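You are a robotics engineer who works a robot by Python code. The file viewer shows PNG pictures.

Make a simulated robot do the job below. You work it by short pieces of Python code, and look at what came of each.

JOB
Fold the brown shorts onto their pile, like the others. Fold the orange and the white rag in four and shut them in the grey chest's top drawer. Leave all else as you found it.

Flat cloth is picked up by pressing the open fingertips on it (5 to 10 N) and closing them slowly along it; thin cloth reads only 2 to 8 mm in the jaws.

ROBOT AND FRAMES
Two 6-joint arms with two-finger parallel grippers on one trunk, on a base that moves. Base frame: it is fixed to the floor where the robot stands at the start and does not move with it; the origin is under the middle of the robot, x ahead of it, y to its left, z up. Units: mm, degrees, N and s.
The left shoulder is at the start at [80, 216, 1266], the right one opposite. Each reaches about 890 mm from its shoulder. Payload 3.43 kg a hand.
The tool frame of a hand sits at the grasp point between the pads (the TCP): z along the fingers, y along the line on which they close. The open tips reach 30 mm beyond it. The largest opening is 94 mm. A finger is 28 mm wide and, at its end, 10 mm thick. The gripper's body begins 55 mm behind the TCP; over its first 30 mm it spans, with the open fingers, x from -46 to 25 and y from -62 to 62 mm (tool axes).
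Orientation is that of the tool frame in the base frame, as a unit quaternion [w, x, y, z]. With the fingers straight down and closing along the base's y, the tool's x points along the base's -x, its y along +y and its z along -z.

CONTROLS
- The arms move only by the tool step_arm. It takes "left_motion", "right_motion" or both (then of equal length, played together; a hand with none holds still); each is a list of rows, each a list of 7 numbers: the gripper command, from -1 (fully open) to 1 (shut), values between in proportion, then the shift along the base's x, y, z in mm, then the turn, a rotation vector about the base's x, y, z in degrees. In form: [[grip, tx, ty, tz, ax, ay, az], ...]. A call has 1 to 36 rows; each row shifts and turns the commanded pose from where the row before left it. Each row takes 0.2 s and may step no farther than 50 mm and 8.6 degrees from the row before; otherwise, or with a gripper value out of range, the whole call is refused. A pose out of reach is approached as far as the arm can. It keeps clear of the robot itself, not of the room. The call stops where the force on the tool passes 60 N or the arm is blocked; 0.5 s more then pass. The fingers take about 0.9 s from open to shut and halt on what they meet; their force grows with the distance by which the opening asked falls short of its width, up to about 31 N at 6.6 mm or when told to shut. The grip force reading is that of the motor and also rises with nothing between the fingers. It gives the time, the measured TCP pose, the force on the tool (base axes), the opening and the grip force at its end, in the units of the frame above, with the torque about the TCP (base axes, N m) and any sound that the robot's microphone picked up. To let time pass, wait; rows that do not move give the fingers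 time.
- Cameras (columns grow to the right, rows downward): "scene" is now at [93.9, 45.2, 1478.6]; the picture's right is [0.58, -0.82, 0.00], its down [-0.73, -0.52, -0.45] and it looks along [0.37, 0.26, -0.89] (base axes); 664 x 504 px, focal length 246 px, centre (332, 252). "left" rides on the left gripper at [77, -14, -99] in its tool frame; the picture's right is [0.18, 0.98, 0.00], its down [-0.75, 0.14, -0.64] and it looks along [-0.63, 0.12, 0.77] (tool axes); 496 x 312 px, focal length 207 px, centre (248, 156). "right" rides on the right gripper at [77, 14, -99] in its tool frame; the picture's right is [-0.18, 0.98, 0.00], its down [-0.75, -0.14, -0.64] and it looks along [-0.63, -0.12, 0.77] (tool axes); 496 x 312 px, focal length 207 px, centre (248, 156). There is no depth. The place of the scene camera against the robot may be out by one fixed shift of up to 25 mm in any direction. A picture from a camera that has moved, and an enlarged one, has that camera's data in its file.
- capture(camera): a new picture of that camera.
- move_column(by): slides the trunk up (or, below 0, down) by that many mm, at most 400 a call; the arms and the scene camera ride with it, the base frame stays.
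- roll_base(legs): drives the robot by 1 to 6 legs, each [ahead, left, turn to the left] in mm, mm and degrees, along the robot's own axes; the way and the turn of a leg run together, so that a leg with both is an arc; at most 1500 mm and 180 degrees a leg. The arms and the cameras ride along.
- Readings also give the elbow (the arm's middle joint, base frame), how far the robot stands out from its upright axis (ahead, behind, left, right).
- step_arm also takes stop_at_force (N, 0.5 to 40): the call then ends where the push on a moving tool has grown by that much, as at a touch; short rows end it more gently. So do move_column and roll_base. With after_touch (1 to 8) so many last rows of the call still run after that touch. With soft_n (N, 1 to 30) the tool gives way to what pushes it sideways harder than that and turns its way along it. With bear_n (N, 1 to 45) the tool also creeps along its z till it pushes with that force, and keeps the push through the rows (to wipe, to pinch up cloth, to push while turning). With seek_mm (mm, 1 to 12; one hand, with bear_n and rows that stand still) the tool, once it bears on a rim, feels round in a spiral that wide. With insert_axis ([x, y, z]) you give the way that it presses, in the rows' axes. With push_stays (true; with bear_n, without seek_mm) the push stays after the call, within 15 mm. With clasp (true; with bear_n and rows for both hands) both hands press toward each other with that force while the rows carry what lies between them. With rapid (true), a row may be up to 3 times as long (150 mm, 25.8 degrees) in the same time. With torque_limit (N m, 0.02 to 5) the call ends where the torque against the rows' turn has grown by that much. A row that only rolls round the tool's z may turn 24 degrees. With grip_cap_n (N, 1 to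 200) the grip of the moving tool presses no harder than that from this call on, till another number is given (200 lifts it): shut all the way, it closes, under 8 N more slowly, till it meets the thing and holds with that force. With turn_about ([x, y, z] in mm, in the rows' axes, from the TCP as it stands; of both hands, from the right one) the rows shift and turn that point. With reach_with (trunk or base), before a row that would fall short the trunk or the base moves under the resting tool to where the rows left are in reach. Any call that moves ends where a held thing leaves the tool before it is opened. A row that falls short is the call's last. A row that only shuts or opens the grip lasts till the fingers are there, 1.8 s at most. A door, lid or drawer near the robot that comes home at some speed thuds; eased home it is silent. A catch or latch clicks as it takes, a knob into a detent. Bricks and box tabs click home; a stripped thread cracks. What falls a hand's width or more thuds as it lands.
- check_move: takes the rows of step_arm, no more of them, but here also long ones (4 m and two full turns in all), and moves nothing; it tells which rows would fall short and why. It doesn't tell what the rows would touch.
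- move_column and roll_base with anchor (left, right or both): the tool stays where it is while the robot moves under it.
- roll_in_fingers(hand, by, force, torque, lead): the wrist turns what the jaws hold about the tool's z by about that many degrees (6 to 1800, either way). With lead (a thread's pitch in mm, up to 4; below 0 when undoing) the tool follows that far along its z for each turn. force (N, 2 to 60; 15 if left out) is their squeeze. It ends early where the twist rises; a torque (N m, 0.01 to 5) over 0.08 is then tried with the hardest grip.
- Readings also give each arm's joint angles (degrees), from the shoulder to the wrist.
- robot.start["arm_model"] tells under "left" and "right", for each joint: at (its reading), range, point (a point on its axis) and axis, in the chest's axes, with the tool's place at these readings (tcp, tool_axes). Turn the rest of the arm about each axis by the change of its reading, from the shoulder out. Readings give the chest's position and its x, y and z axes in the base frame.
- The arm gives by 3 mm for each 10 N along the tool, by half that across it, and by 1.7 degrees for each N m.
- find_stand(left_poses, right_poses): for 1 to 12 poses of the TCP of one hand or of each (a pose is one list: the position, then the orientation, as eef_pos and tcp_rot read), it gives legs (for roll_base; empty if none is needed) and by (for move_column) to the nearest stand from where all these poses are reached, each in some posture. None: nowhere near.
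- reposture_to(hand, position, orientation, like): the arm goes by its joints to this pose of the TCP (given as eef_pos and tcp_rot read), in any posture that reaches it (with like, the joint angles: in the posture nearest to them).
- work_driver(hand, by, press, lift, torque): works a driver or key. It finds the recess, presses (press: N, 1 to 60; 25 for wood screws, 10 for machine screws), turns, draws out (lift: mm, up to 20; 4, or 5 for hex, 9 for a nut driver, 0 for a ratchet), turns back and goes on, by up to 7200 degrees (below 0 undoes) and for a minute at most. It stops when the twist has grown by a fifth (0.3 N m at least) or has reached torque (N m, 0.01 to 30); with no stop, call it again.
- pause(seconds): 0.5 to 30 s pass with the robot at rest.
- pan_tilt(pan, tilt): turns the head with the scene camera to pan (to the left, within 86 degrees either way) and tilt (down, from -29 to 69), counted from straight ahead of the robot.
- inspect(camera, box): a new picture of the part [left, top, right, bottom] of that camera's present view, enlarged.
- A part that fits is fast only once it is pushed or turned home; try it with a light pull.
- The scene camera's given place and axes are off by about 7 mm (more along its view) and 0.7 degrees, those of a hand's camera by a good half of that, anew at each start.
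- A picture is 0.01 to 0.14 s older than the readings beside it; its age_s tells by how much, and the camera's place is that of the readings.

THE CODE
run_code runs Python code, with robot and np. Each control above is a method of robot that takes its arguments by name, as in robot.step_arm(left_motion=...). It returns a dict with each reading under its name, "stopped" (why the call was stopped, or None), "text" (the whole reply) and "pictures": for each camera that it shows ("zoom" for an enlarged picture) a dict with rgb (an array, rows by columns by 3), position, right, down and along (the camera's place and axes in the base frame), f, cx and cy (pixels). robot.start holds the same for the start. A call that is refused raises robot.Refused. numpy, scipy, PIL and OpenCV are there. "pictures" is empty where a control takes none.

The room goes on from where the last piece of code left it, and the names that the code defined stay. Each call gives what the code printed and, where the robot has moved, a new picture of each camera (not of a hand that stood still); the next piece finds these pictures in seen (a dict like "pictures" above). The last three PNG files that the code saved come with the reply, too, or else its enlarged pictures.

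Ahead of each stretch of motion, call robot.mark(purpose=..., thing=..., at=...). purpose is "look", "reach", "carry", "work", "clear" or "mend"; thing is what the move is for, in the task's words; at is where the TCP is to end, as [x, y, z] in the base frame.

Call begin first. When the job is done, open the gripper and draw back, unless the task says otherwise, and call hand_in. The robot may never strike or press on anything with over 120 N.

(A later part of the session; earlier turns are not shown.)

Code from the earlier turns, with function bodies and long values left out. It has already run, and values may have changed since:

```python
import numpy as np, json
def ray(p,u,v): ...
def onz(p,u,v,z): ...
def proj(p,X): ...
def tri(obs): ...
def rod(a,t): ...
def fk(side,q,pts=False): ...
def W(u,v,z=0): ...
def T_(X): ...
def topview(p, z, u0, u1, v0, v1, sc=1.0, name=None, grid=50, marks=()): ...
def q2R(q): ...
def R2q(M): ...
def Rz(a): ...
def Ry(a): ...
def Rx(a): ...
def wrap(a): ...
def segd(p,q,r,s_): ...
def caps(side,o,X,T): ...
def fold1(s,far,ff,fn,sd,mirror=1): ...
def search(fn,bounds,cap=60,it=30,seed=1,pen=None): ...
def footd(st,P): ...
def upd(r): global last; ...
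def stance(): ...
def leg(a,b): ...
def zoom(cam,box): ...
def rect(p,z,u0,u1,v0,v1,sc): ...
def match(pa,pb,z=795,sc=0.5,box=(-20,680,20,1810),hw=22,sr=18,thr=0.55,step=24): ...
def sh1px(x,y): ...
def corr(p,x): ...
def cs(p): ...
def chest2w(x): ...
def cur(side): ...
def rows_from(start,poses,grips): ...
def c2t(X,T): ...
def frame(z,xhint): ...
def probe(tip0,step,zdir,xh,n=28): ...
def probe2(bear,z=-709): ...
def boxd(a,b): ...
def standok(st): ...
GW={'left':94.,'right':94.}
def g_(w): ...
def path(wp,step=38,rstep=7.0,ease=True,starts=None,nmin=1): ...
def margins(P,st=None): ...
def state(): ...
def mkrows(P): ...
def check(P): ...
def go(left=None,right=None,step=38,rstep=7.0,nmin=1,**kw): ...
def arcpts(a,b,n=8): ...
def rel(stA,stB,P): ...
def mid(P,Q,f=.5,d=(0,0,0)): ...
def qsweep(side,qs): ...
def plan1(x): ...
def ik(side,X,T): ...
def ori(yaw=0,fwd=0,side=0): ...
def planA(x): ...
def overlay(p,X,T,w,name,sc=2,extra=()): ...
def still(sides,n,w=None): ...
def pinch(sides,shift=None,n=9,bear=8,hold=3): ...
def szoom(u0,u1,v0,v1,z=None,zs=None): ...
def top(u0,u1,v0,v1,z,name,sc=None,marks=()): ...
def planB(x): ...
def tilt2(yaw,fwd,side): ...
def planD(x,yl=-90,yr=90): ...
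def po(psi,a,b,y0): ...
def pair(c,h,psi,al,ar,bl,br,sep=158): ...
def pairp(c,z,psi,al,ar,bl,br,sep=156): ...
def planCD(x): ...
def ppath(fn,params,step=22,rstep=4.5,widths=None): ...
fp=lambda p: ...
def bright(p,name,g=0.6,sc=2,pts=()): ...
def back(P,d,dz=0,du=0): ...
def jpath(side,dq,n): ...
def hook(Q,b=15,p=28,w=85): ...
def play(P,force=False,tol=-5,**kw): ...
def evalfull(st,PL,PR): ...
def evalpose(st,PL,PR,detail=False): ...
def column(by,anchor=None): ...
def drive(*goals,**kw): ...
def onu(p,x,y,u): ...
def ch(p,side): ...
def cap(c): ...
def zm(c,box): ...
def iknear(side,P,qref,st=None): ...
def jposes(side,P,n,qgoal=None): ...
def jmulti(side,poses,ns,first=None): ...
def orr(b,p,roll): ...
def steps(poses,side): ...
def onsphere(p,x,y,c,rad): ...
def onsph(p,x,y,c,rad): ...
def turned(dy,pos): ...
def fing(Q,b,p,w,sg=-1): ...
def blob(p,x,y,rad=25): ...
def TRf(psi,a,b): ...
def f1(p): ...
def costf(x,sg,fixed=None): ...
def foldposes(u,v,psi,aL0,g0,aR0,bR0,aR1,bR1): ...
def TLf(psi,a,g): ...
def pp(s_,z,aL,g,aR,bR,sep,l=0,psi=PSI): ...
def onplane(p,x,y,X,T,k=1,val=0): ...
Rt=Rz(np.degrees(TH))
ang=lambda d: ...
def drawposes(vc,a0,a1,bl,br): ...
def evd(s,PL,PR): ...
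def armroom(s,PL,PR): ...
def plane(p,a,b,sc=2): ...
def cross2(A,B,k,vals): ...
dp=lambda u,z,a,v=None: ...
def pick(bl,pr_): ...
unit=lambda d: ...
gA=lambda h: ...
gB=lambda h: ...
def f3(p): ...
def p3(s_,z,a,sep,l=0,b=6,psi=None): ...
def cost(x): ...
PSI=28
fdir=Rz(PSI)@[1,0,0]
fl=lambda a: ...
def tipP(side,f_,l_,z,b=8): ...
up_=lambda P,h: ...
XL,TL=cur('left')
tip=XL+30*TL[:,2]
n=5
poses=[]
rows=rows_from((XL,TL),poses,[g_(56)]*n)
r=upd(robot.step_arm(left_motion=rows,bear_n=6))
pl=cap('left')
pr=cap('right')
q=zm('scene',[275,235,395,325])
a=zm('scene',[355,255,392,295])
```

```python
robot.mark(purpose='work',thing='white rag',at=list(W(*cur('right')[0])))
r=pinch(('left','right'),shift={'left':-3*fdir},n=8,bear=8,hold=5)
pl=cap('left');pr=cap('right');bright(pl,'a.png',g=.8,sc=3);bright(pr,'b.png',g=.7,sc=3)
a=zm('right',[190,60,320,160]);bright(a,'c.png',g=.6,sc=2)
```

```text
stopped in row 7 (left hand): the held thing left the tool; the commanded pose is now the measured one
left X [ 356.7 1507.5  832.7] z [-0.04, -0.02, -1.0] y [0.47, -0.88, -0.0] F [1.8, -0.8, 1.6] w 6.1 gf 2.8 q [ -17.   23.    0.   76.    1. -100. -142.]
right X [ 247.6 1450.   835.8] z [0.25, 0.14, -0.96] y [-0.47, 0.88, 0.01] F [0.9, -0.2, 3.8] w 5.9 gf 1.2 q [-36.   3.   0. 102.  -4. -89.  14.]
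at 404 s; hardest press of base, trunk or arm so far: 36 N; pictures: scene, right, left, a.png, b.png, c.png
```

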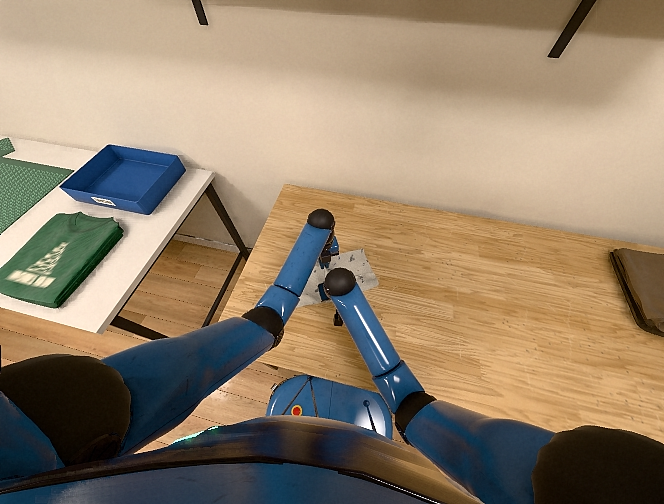

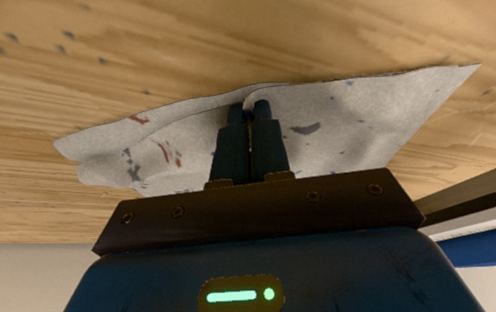

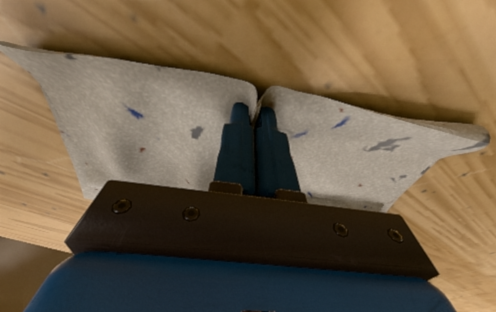

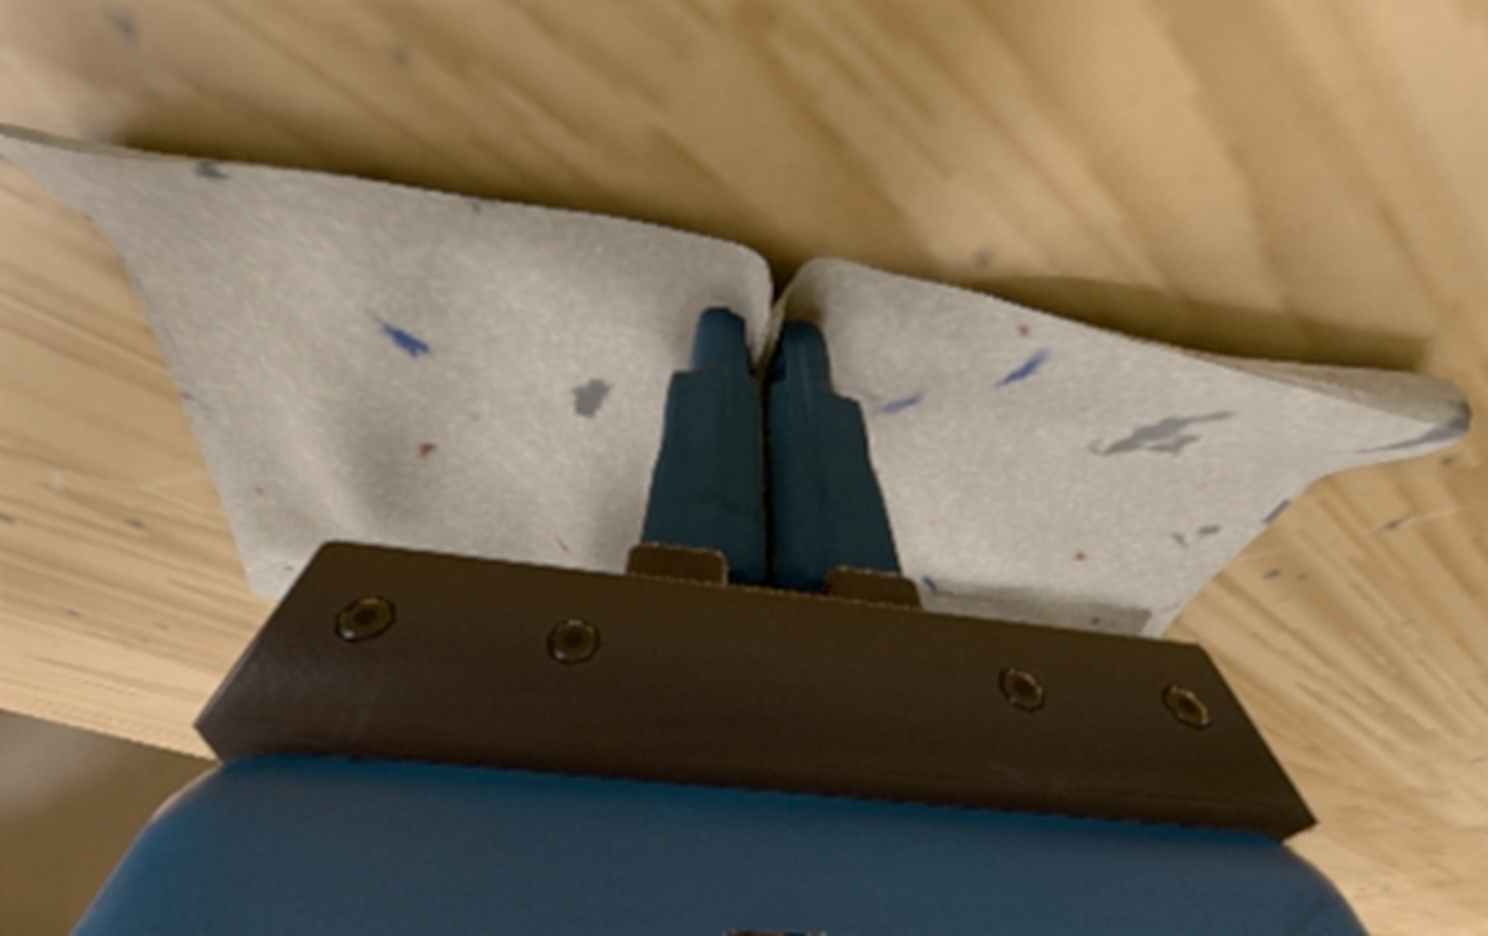

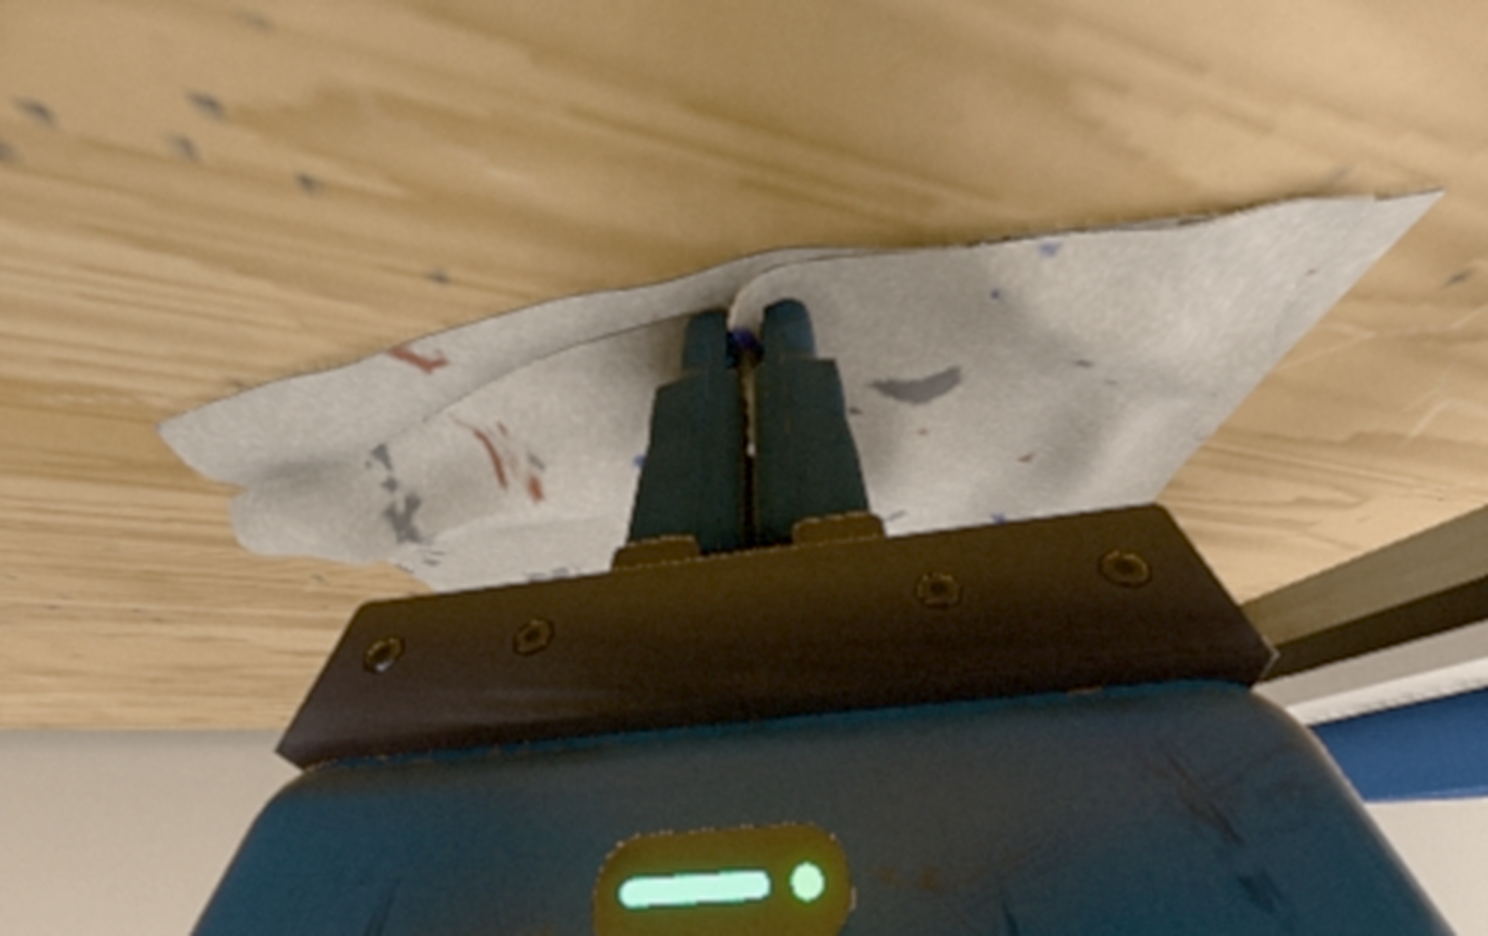

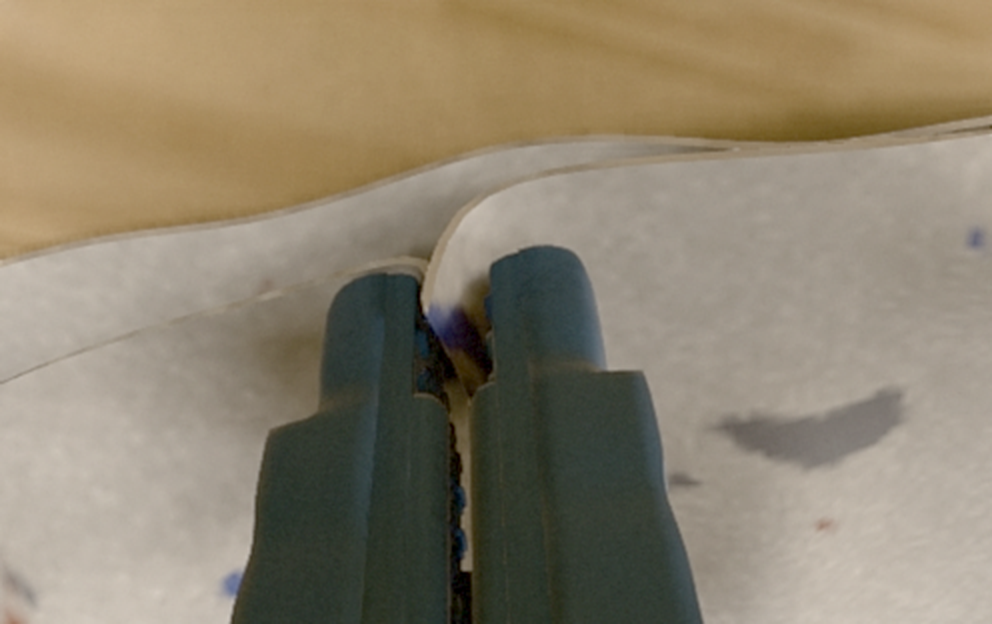

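```python
print('right',[fl(T_(onz(pr,x/3,y/3,z))) for x,y,z in((1443,190,804),(1375,198,807),(158,428,806),(232,515,815))])
print('low edge',[fl(T_(onz(pr,x/3,y/3,804))) for x,y in((400,348),(560,298),(660,283),(730,261),(790,248),(900,249),(1100,230))])
print('top edge',[fl(T_(onz(pr,x/3,y/3,806))) for x,y in((450,405),(560,352),(690,318),(790,268),(900,252))])
print('stain',fl(T_(onz(pr,415/3,358/3,804))))
q=zm('scene',[275,235,395,325]);bright(q,'c.png',g=1,sc=2)
print(r['text'][:600])
```

```text
right [(-25, 213, 804), (-29, 197, 807), (-24, -83, 806), (5, -86, 815)]
low edge [(-33, -9, 804), (-39, 32, 804), (-38, 54, 804), (-40, 70, 804), (-40, 83, 804), (-35, 105, 804), (-31, 146, 804)]
top edge [(-14, -8, 806), (-26, 27, 806), (-29, 59, 806), (-37, 82, 806), (-36, 105, 806)]
stain (-30, -8, 804)
time_s: 404.0
left_eef_pos: [606.9, 1562.6, 832.7]
left_tcp_rot: [0.005, 0.954, 0.298, -0.02]
left_ft_force: [1.8, -0.8, 1.6]
left_moment: [-0.13, 0.23, -0.23]
left_gripper_width: 6.1
left_finger_force: 2.8
left_joint angles: [-16.6, 23.0, 0.0, 75.6, 1.4, -100.5, -141.7]
left_elbow: [295.0, 1586.0, 1027.0]
right_eef_pos: [505.5, 1492.5, 835.8]
right_tcp_rot: [0.135, -0.296, 0.945, 0.045]
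right_ft_force: [0.9, -0.2, 3.8]
right_moment: [-0.2, -0.16, -0.36]
right_gripper_width: 5.9
right_finger_force: 1.2
right_joint angles: [-36.5, 2.7, 0.0, 102.3, -3.9, -89.1, 14.5]
right_elbow: [254.0, 1218.0,
at 404 s; hardest press of base, trunk or arm so far: 36 N; pictures: c.png
```

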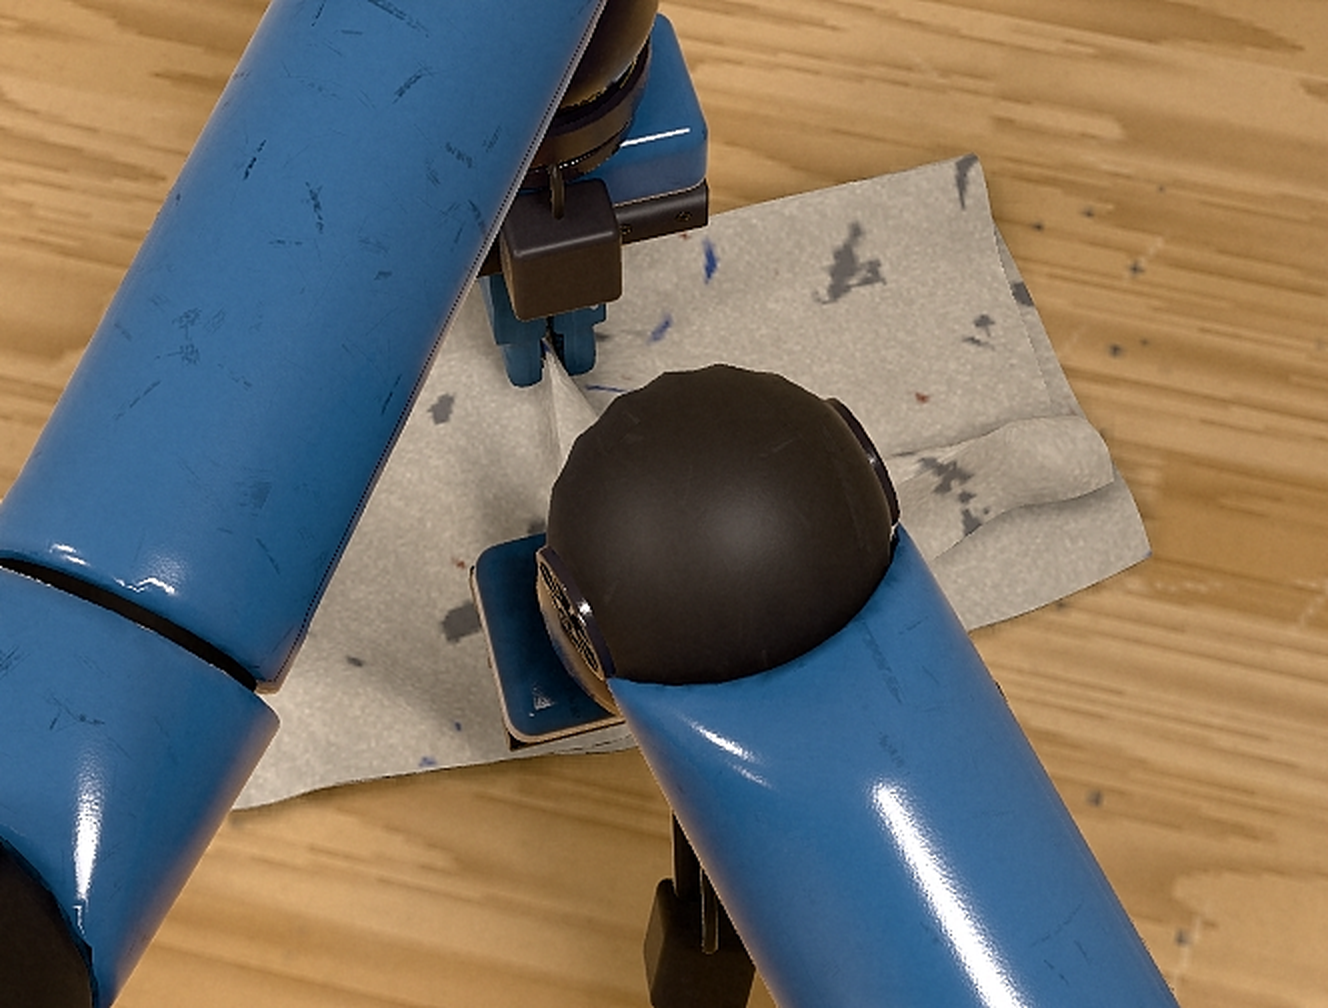

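```python
robot.mark(purpose='mend',thing='white rag: pinch both layers',at=list(W(*tipP('right',-22,71,806,16)[0])))
GW['right']=6.;GW['left']=0.
ws=[6,6,6,14,22,30,38,46,54]
r=upd(robot.step_arm(left_motion=[[1,0,0,0,0,0,0]]*len(ws),right_motion=[[g_(w),0,0,0,0,0,0] for w in ws],bear_n=7));GW['right']=54.;print(r['stopped']);state()
pl=cap('left');pr=cap('right');bright(pl,'a.png',g=.8,sc=2);bright(pr,'b.png',g=.7,sc=3)
```

```text
None
left X [ 356.4 1507.2  832.5] z [-0.04, -0.01, -1.0] y [0.47, -0.88, -0.0] F [1.2, 0.9, 7.3] w 3.6 gf 30.9 q [ -17.   23.    0.   75.    1. -100. -142.]
right X [ 247.1 1450.3  835.4] z [0.25, 0.14, -0.96] y [-0.47, 0.88, 0.0] F [1.6, -2.4, 8.0] w 53.8 gf 0.0 q [-37.   2.   0. 102.  -4. -88.  15.]
at 411 s; hardest press of base, trunk or arm so far: 36 N; pictures: scene, right, a.png, b.png
```

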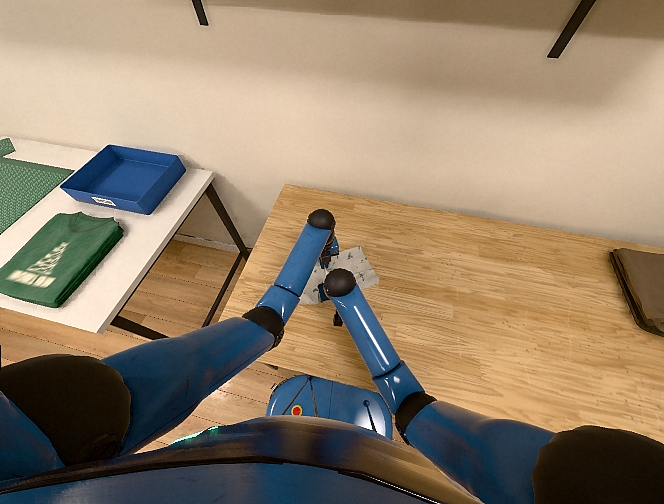

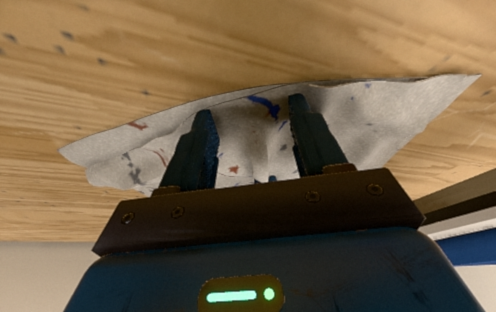

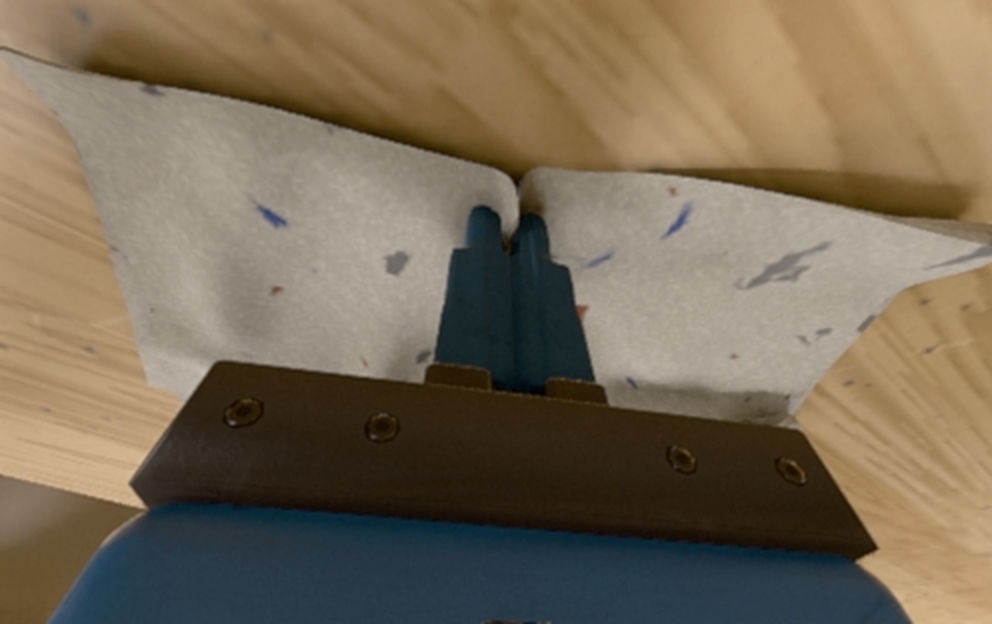

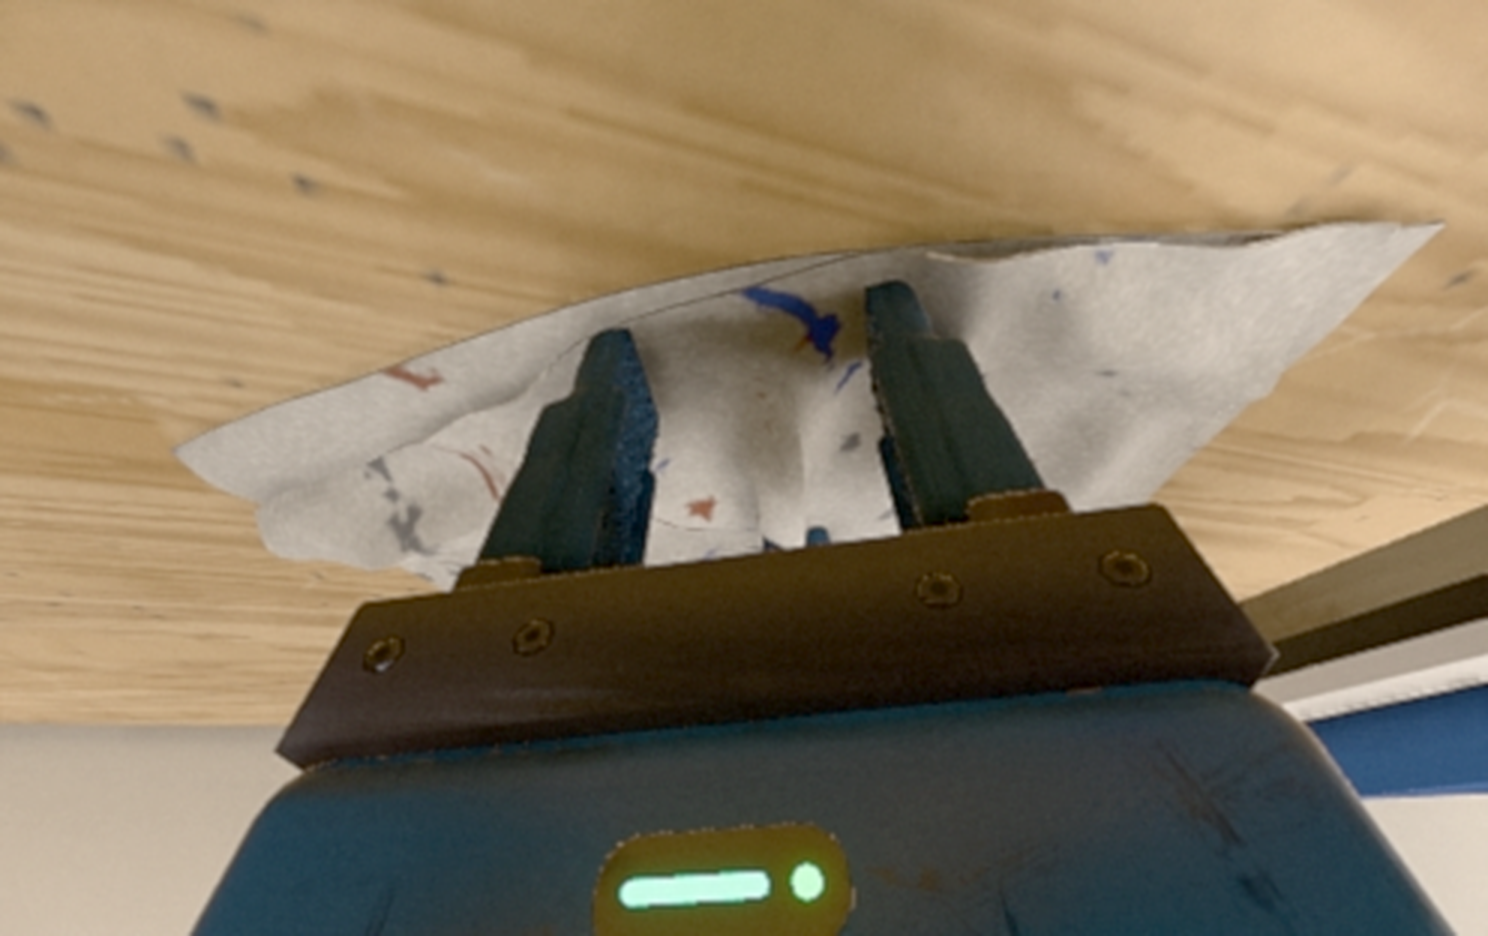

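```python
XR,TR=cur('right');tip=XR+30*TR[:,2];print(fl(tip))
T2=Rz(-4)@po(PSI-90,0,16,90)
tp=lambda h,df=-3.5:(tip+df*fdir+[0,0,h]-30*T2[:,2],T2)
P={'right':([(XR+[0,0,7],TR),(XR+[0,0,13],TR),tp(14,-1),tp(12,-3),tp(8),tp(4)],np.array([54,54,74,74,74,74.]))}
r=play(P,hold=1)
r=upd(robot.step_arm(**still(('right',),7),bear_n=10));state()
a=zm('right',[130,55,370,195]);bright(a,'c.png',g=.6,sc=3)
```

```text
(-13, 71, 807)
{"right joints allow a turn about the tool's z of": [150.0, -190.0], 'hardest press of base, trunk or arm so far': '36 N', 'stops so far': 1}
left X [ 356.4 1507.2  832.5] z [-0.03, -0.02, -1.0] y [0.47, -0.88, -0.0] F [1.2, -0.2, 7.1] w 3.6 gf 31.0 q [ -17.   23.    0.   75.    1. -100. -142.]
right X [ 245.5 1450.3  834.9] z [0.25, 0.12, -0.96] y [-0.42, 0.91, 0.0] F [0.4, -1.2, 8.9] w 74.4 gf 0.1 q [-37.   3.   0. 102.  -5. -90.  18.]
at 415 s; hardest press of base, trunk or arm so far: 36 N; pictures: scene, right, c.png
```

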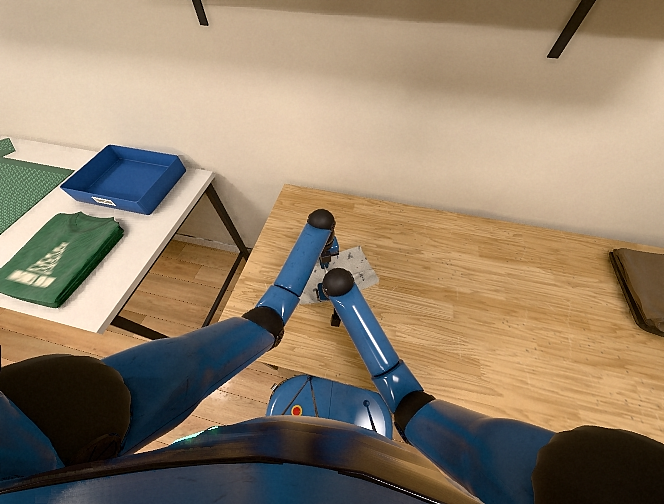

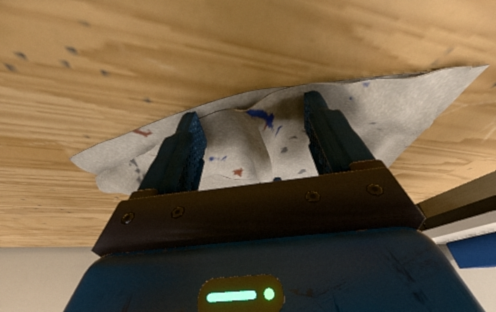

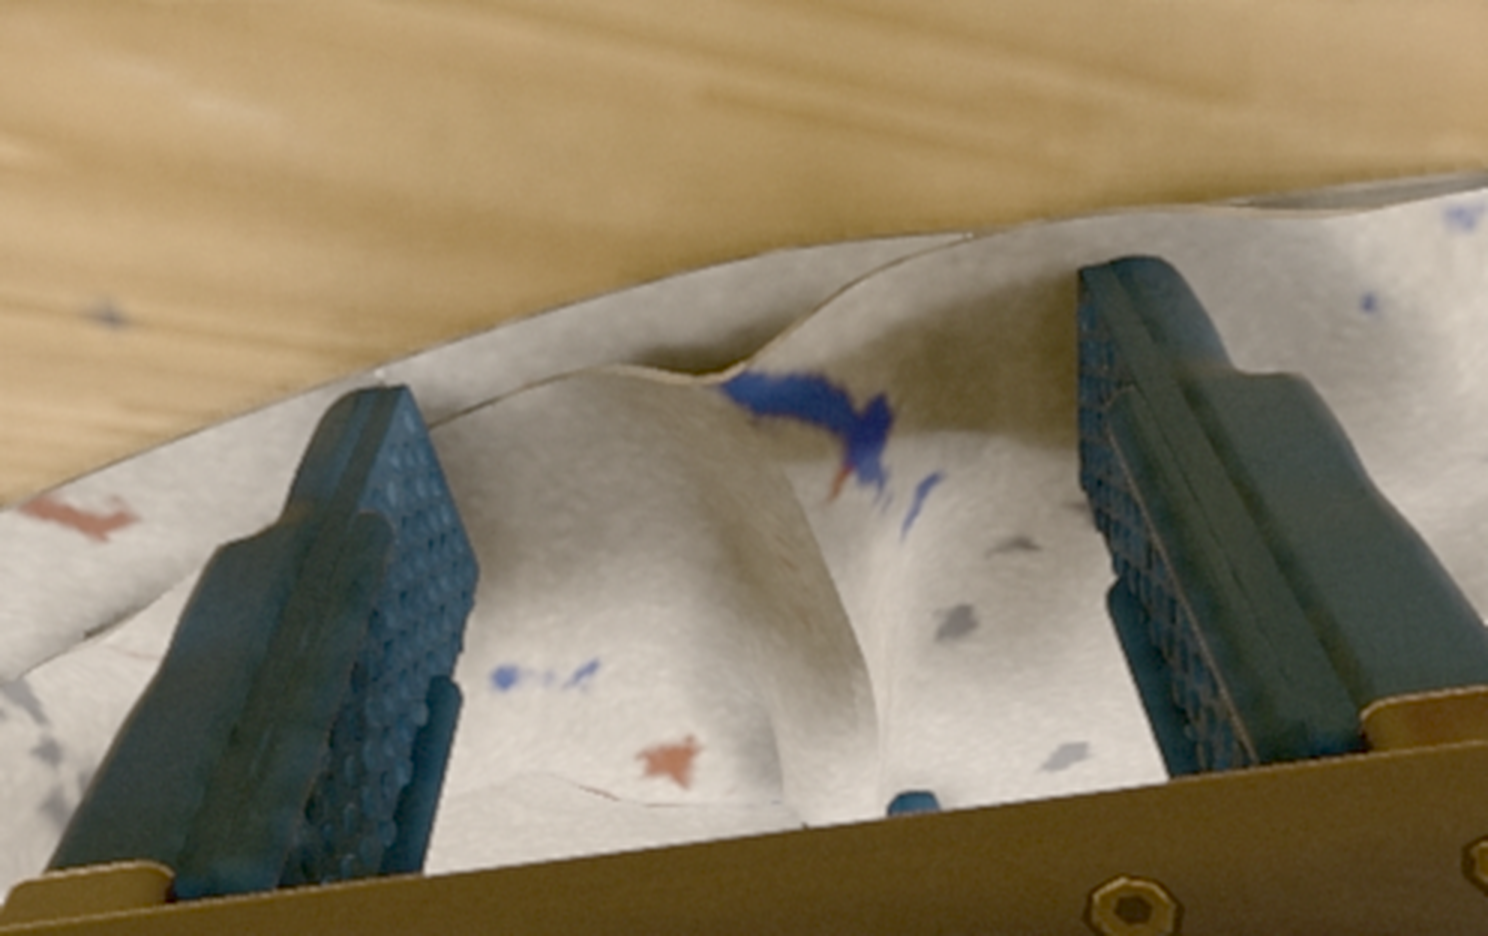

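```python
XR,TR=cur('right');d=Rt@(TR[:,1]*2.0)
r=upd(robot.step_arm(right_motion=[[g_(w),*map(float,d),0,0,0] for w in (70,66,62,58,54,50)]+[[g_(50),0,0,0,0,0,0]],bear_n=11));GW['right']=50.;print(r['stopped']);state()
a=zm('right',[130,55,370,195]);bright(a,'c.png',g=.6,sc=3)
```

```text
None
left X [ 356.5 1507.1  832.5] z [-0.03, -0.01, -1.0] y [0.47, -0.88, -0.0] F [0.9, 0.3, 6.9] w 3.6 gf 31.0 q [ -17.   23.    0.   75.    1. -100. -142.]
right X [ 242.  1461.1  834.8] z [0.25, 0.12, -0.96] y [-0.41, 0.91, 0.01] F [1.7, -3.3, 10.5] w 48.4 gf 0.0 q [-39.   4.   0. 101.  -5. -90.  20.]
at 416 s; hardest press of base, trunk or arm so far: 36 N; pictures: scene, right, c.png
```

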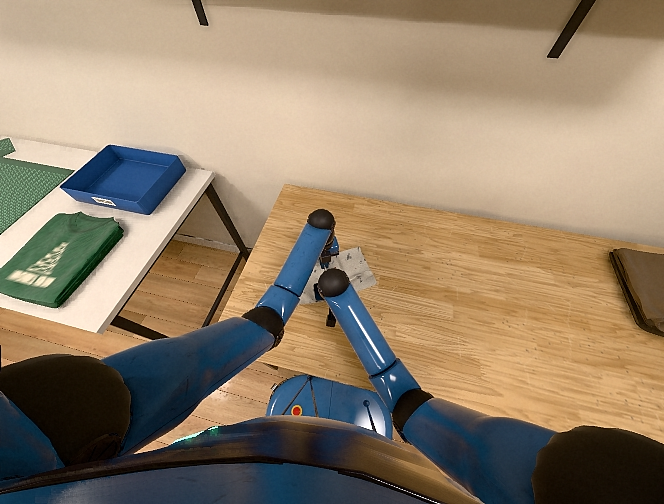

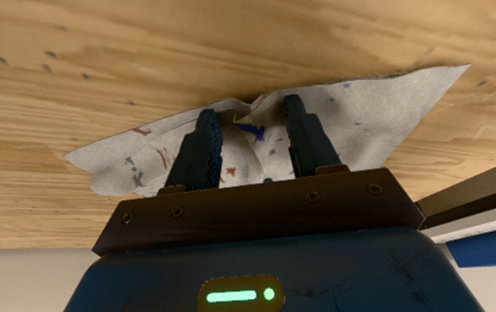

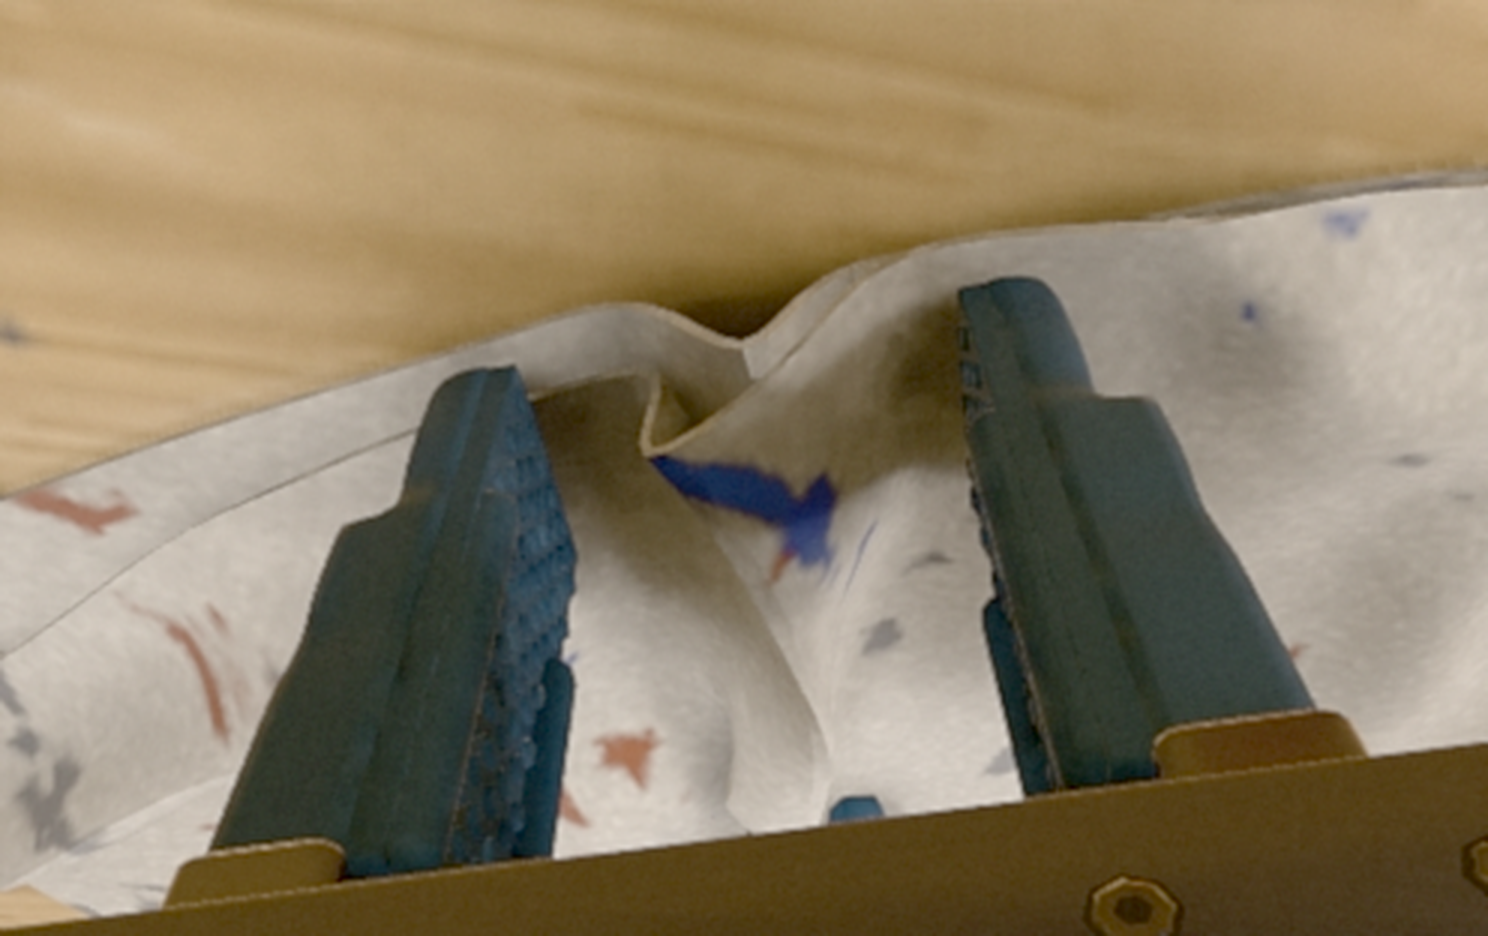

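```python
r=pinch(('right',),n=6,bear=10,hold=5)
a=zm('right',[170,55,330,165]);bright(a,'c.png',g=.6,sc=2)
```

```text
None
left X [ 356.5 1507.1  832.5] z [-0.03, -0.02, -1.0] y [0.47, -0.88, -0.0] F [1.2, -0.9, 6.7] w 3.6 gf 30.9 q [ -17.   23.    0.   75.    1. -100. -142.]
right X [ 241.9 1461.8  835. ] z [0.25, 0.12, -0.96] y [-0.41, 0.91, 0.0] F [0.2, -0.7, 10.6] w 7.6 gf 7.3 q [-39.   4.   0. 101.  -6. -89.  20.]
at 426 s; hardest press of base, trunk or arm so far: 36 N; pictures: scene, right, c.png
```

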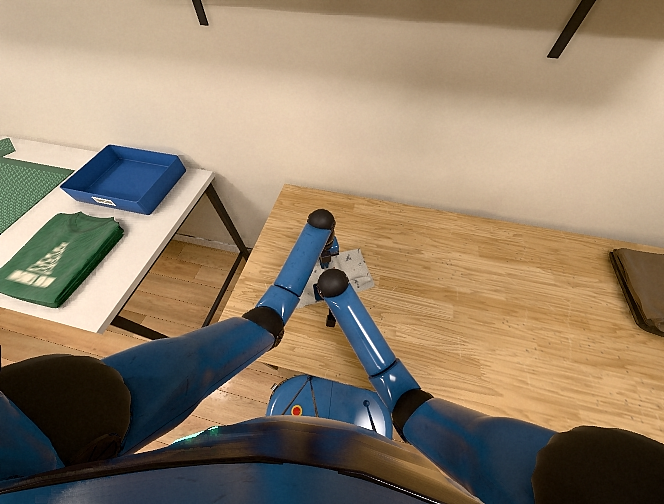

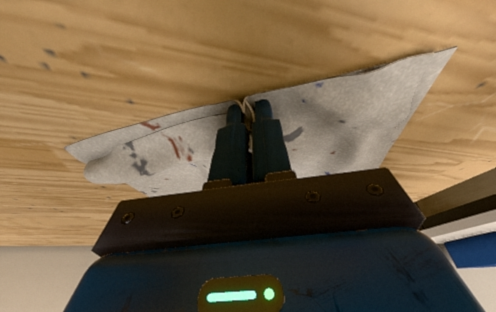

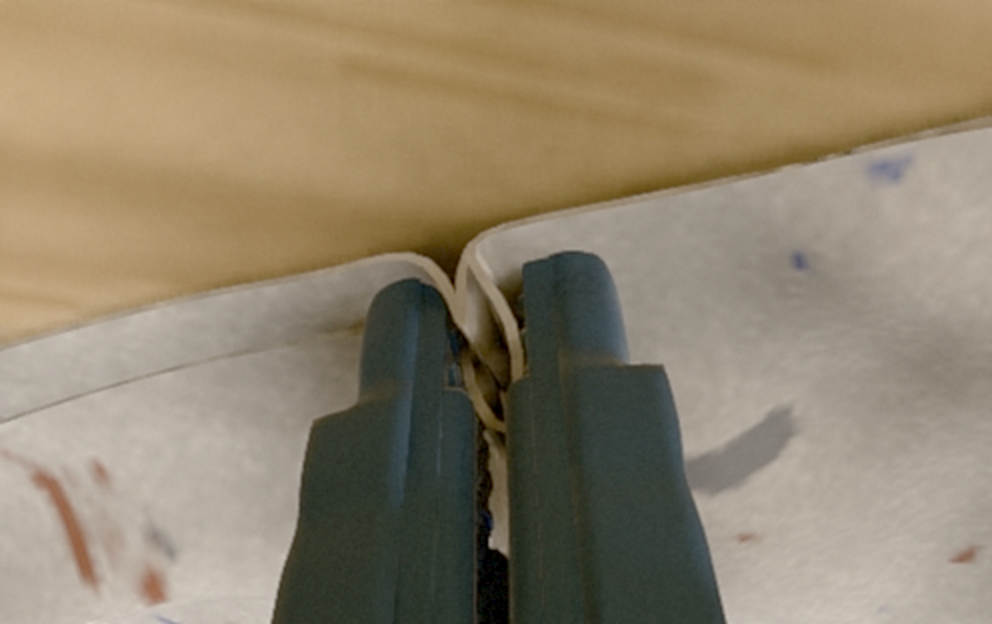

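```python
XR,TR=cur('right')
robot.mark(purpose='work',thing='white rag',at=list(W(*(XR+[0,0,180]))))
r=column(155);state()
XL,TL=cur('left');XR,TR=cur('right');a_=XL+25*TL[:,2];b_=XR+25*TR[:,2];c_=(a_+b_)/2
ps0=ang(a_-b_)-90;sep0=np.linalg.norm((a_-b_)[:2]);print(c_,ps0,sep0,a_[2]-b_[2])
G_=fp([c_[0]-3,c_[1]-3,c_[2]+32,ps0,0,0,-3,14,sep0]);print(evalfull(stance(),*G_))
r=go(left=[(*G_[0],0)],right=[(G_[1][0]+[0,0,-3],G_[1][1],0)],step=10,rstep=3,hold=2);state()
a=zm('left',[150,0,350,150]);b=zm('right',[150,0,350,150]);bright(a,'a.png',g=.7,sc=2);bright(b,'b.png',g=.65,sc=2)
q=zm('scene',[275,235,395,325]);bright(q,'c.png',g=1,sc=2)
```

```text
column None [-177.7 1376.3    6.3 1500.9]
left X [ 357.2 1507.8  982.7] z [-0.04, -0.02, -1.0] y [0.47, -0.88, -0.0] F [2.2, -0.6, -1.6] w 3.5 gf 31.0 q [ -17.   23.    0.   75.    1. -100. -142.]
right X [ 241.9 1461.2  985.9] z [0.25, 0.11, -0.96] y [-0.41, 0.91, -0.0] F [0.1, -0.9, 1.9] w 3.8 gf 30.9 q [-39.   4.   0. 100.  -6. -89.  20.]
[ 302.2 1485.7  959.8] -68.15693046718748 116.5227160430272 -4.131715475098076
{'leftlim': np.float64(27.0), 'rightlim': np.float64(51.0), 'rightbody': np.float64(21.0), 'arms': np.float64(-2.0), 'leftq': array([ -17.,   23.,    0.,   80.,    2., -106., -147.]), 'rightq': array([-39.,   5.,   0., 105.,  -6., -97.,  22.])}
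{'left_mean force': [1.81, -1.27, -2.2], 'right_mean force': [1.33, -0.32, 2.41], "left joints allow a turn about the tool's z of": [20.0, -320.0], "right joints allow a turn about the tool's z of": [60.0, -190.0], 'hardest press of base, trunk or arm so far': '36 N', 'stops so far': 1}
left X [ 354.2 1504.8 1017.8] z [-0.05, -0.02, -1.0] y [0.37, -0.93, -0.0] F [2.2, -1.5, -2.0] w 3.5 gf 31.3 q [ -17.   23.    0.   80.    2. -106. -147.]
right X [ 239.7 1458.8 1013.1] z [0.22, 0.09, -0.97] y [-0.37, 0.93, 0.0] F [1.4, -0.3, 2.3] w 3.8 gf 31.4 q [-39.   5.   0. 104.  -5. -96.  22.]
at 430 s; hardest press of base, trunk or arm so far: 36 N; pictures: scene, right, left, a.png, b.png, c.png
```

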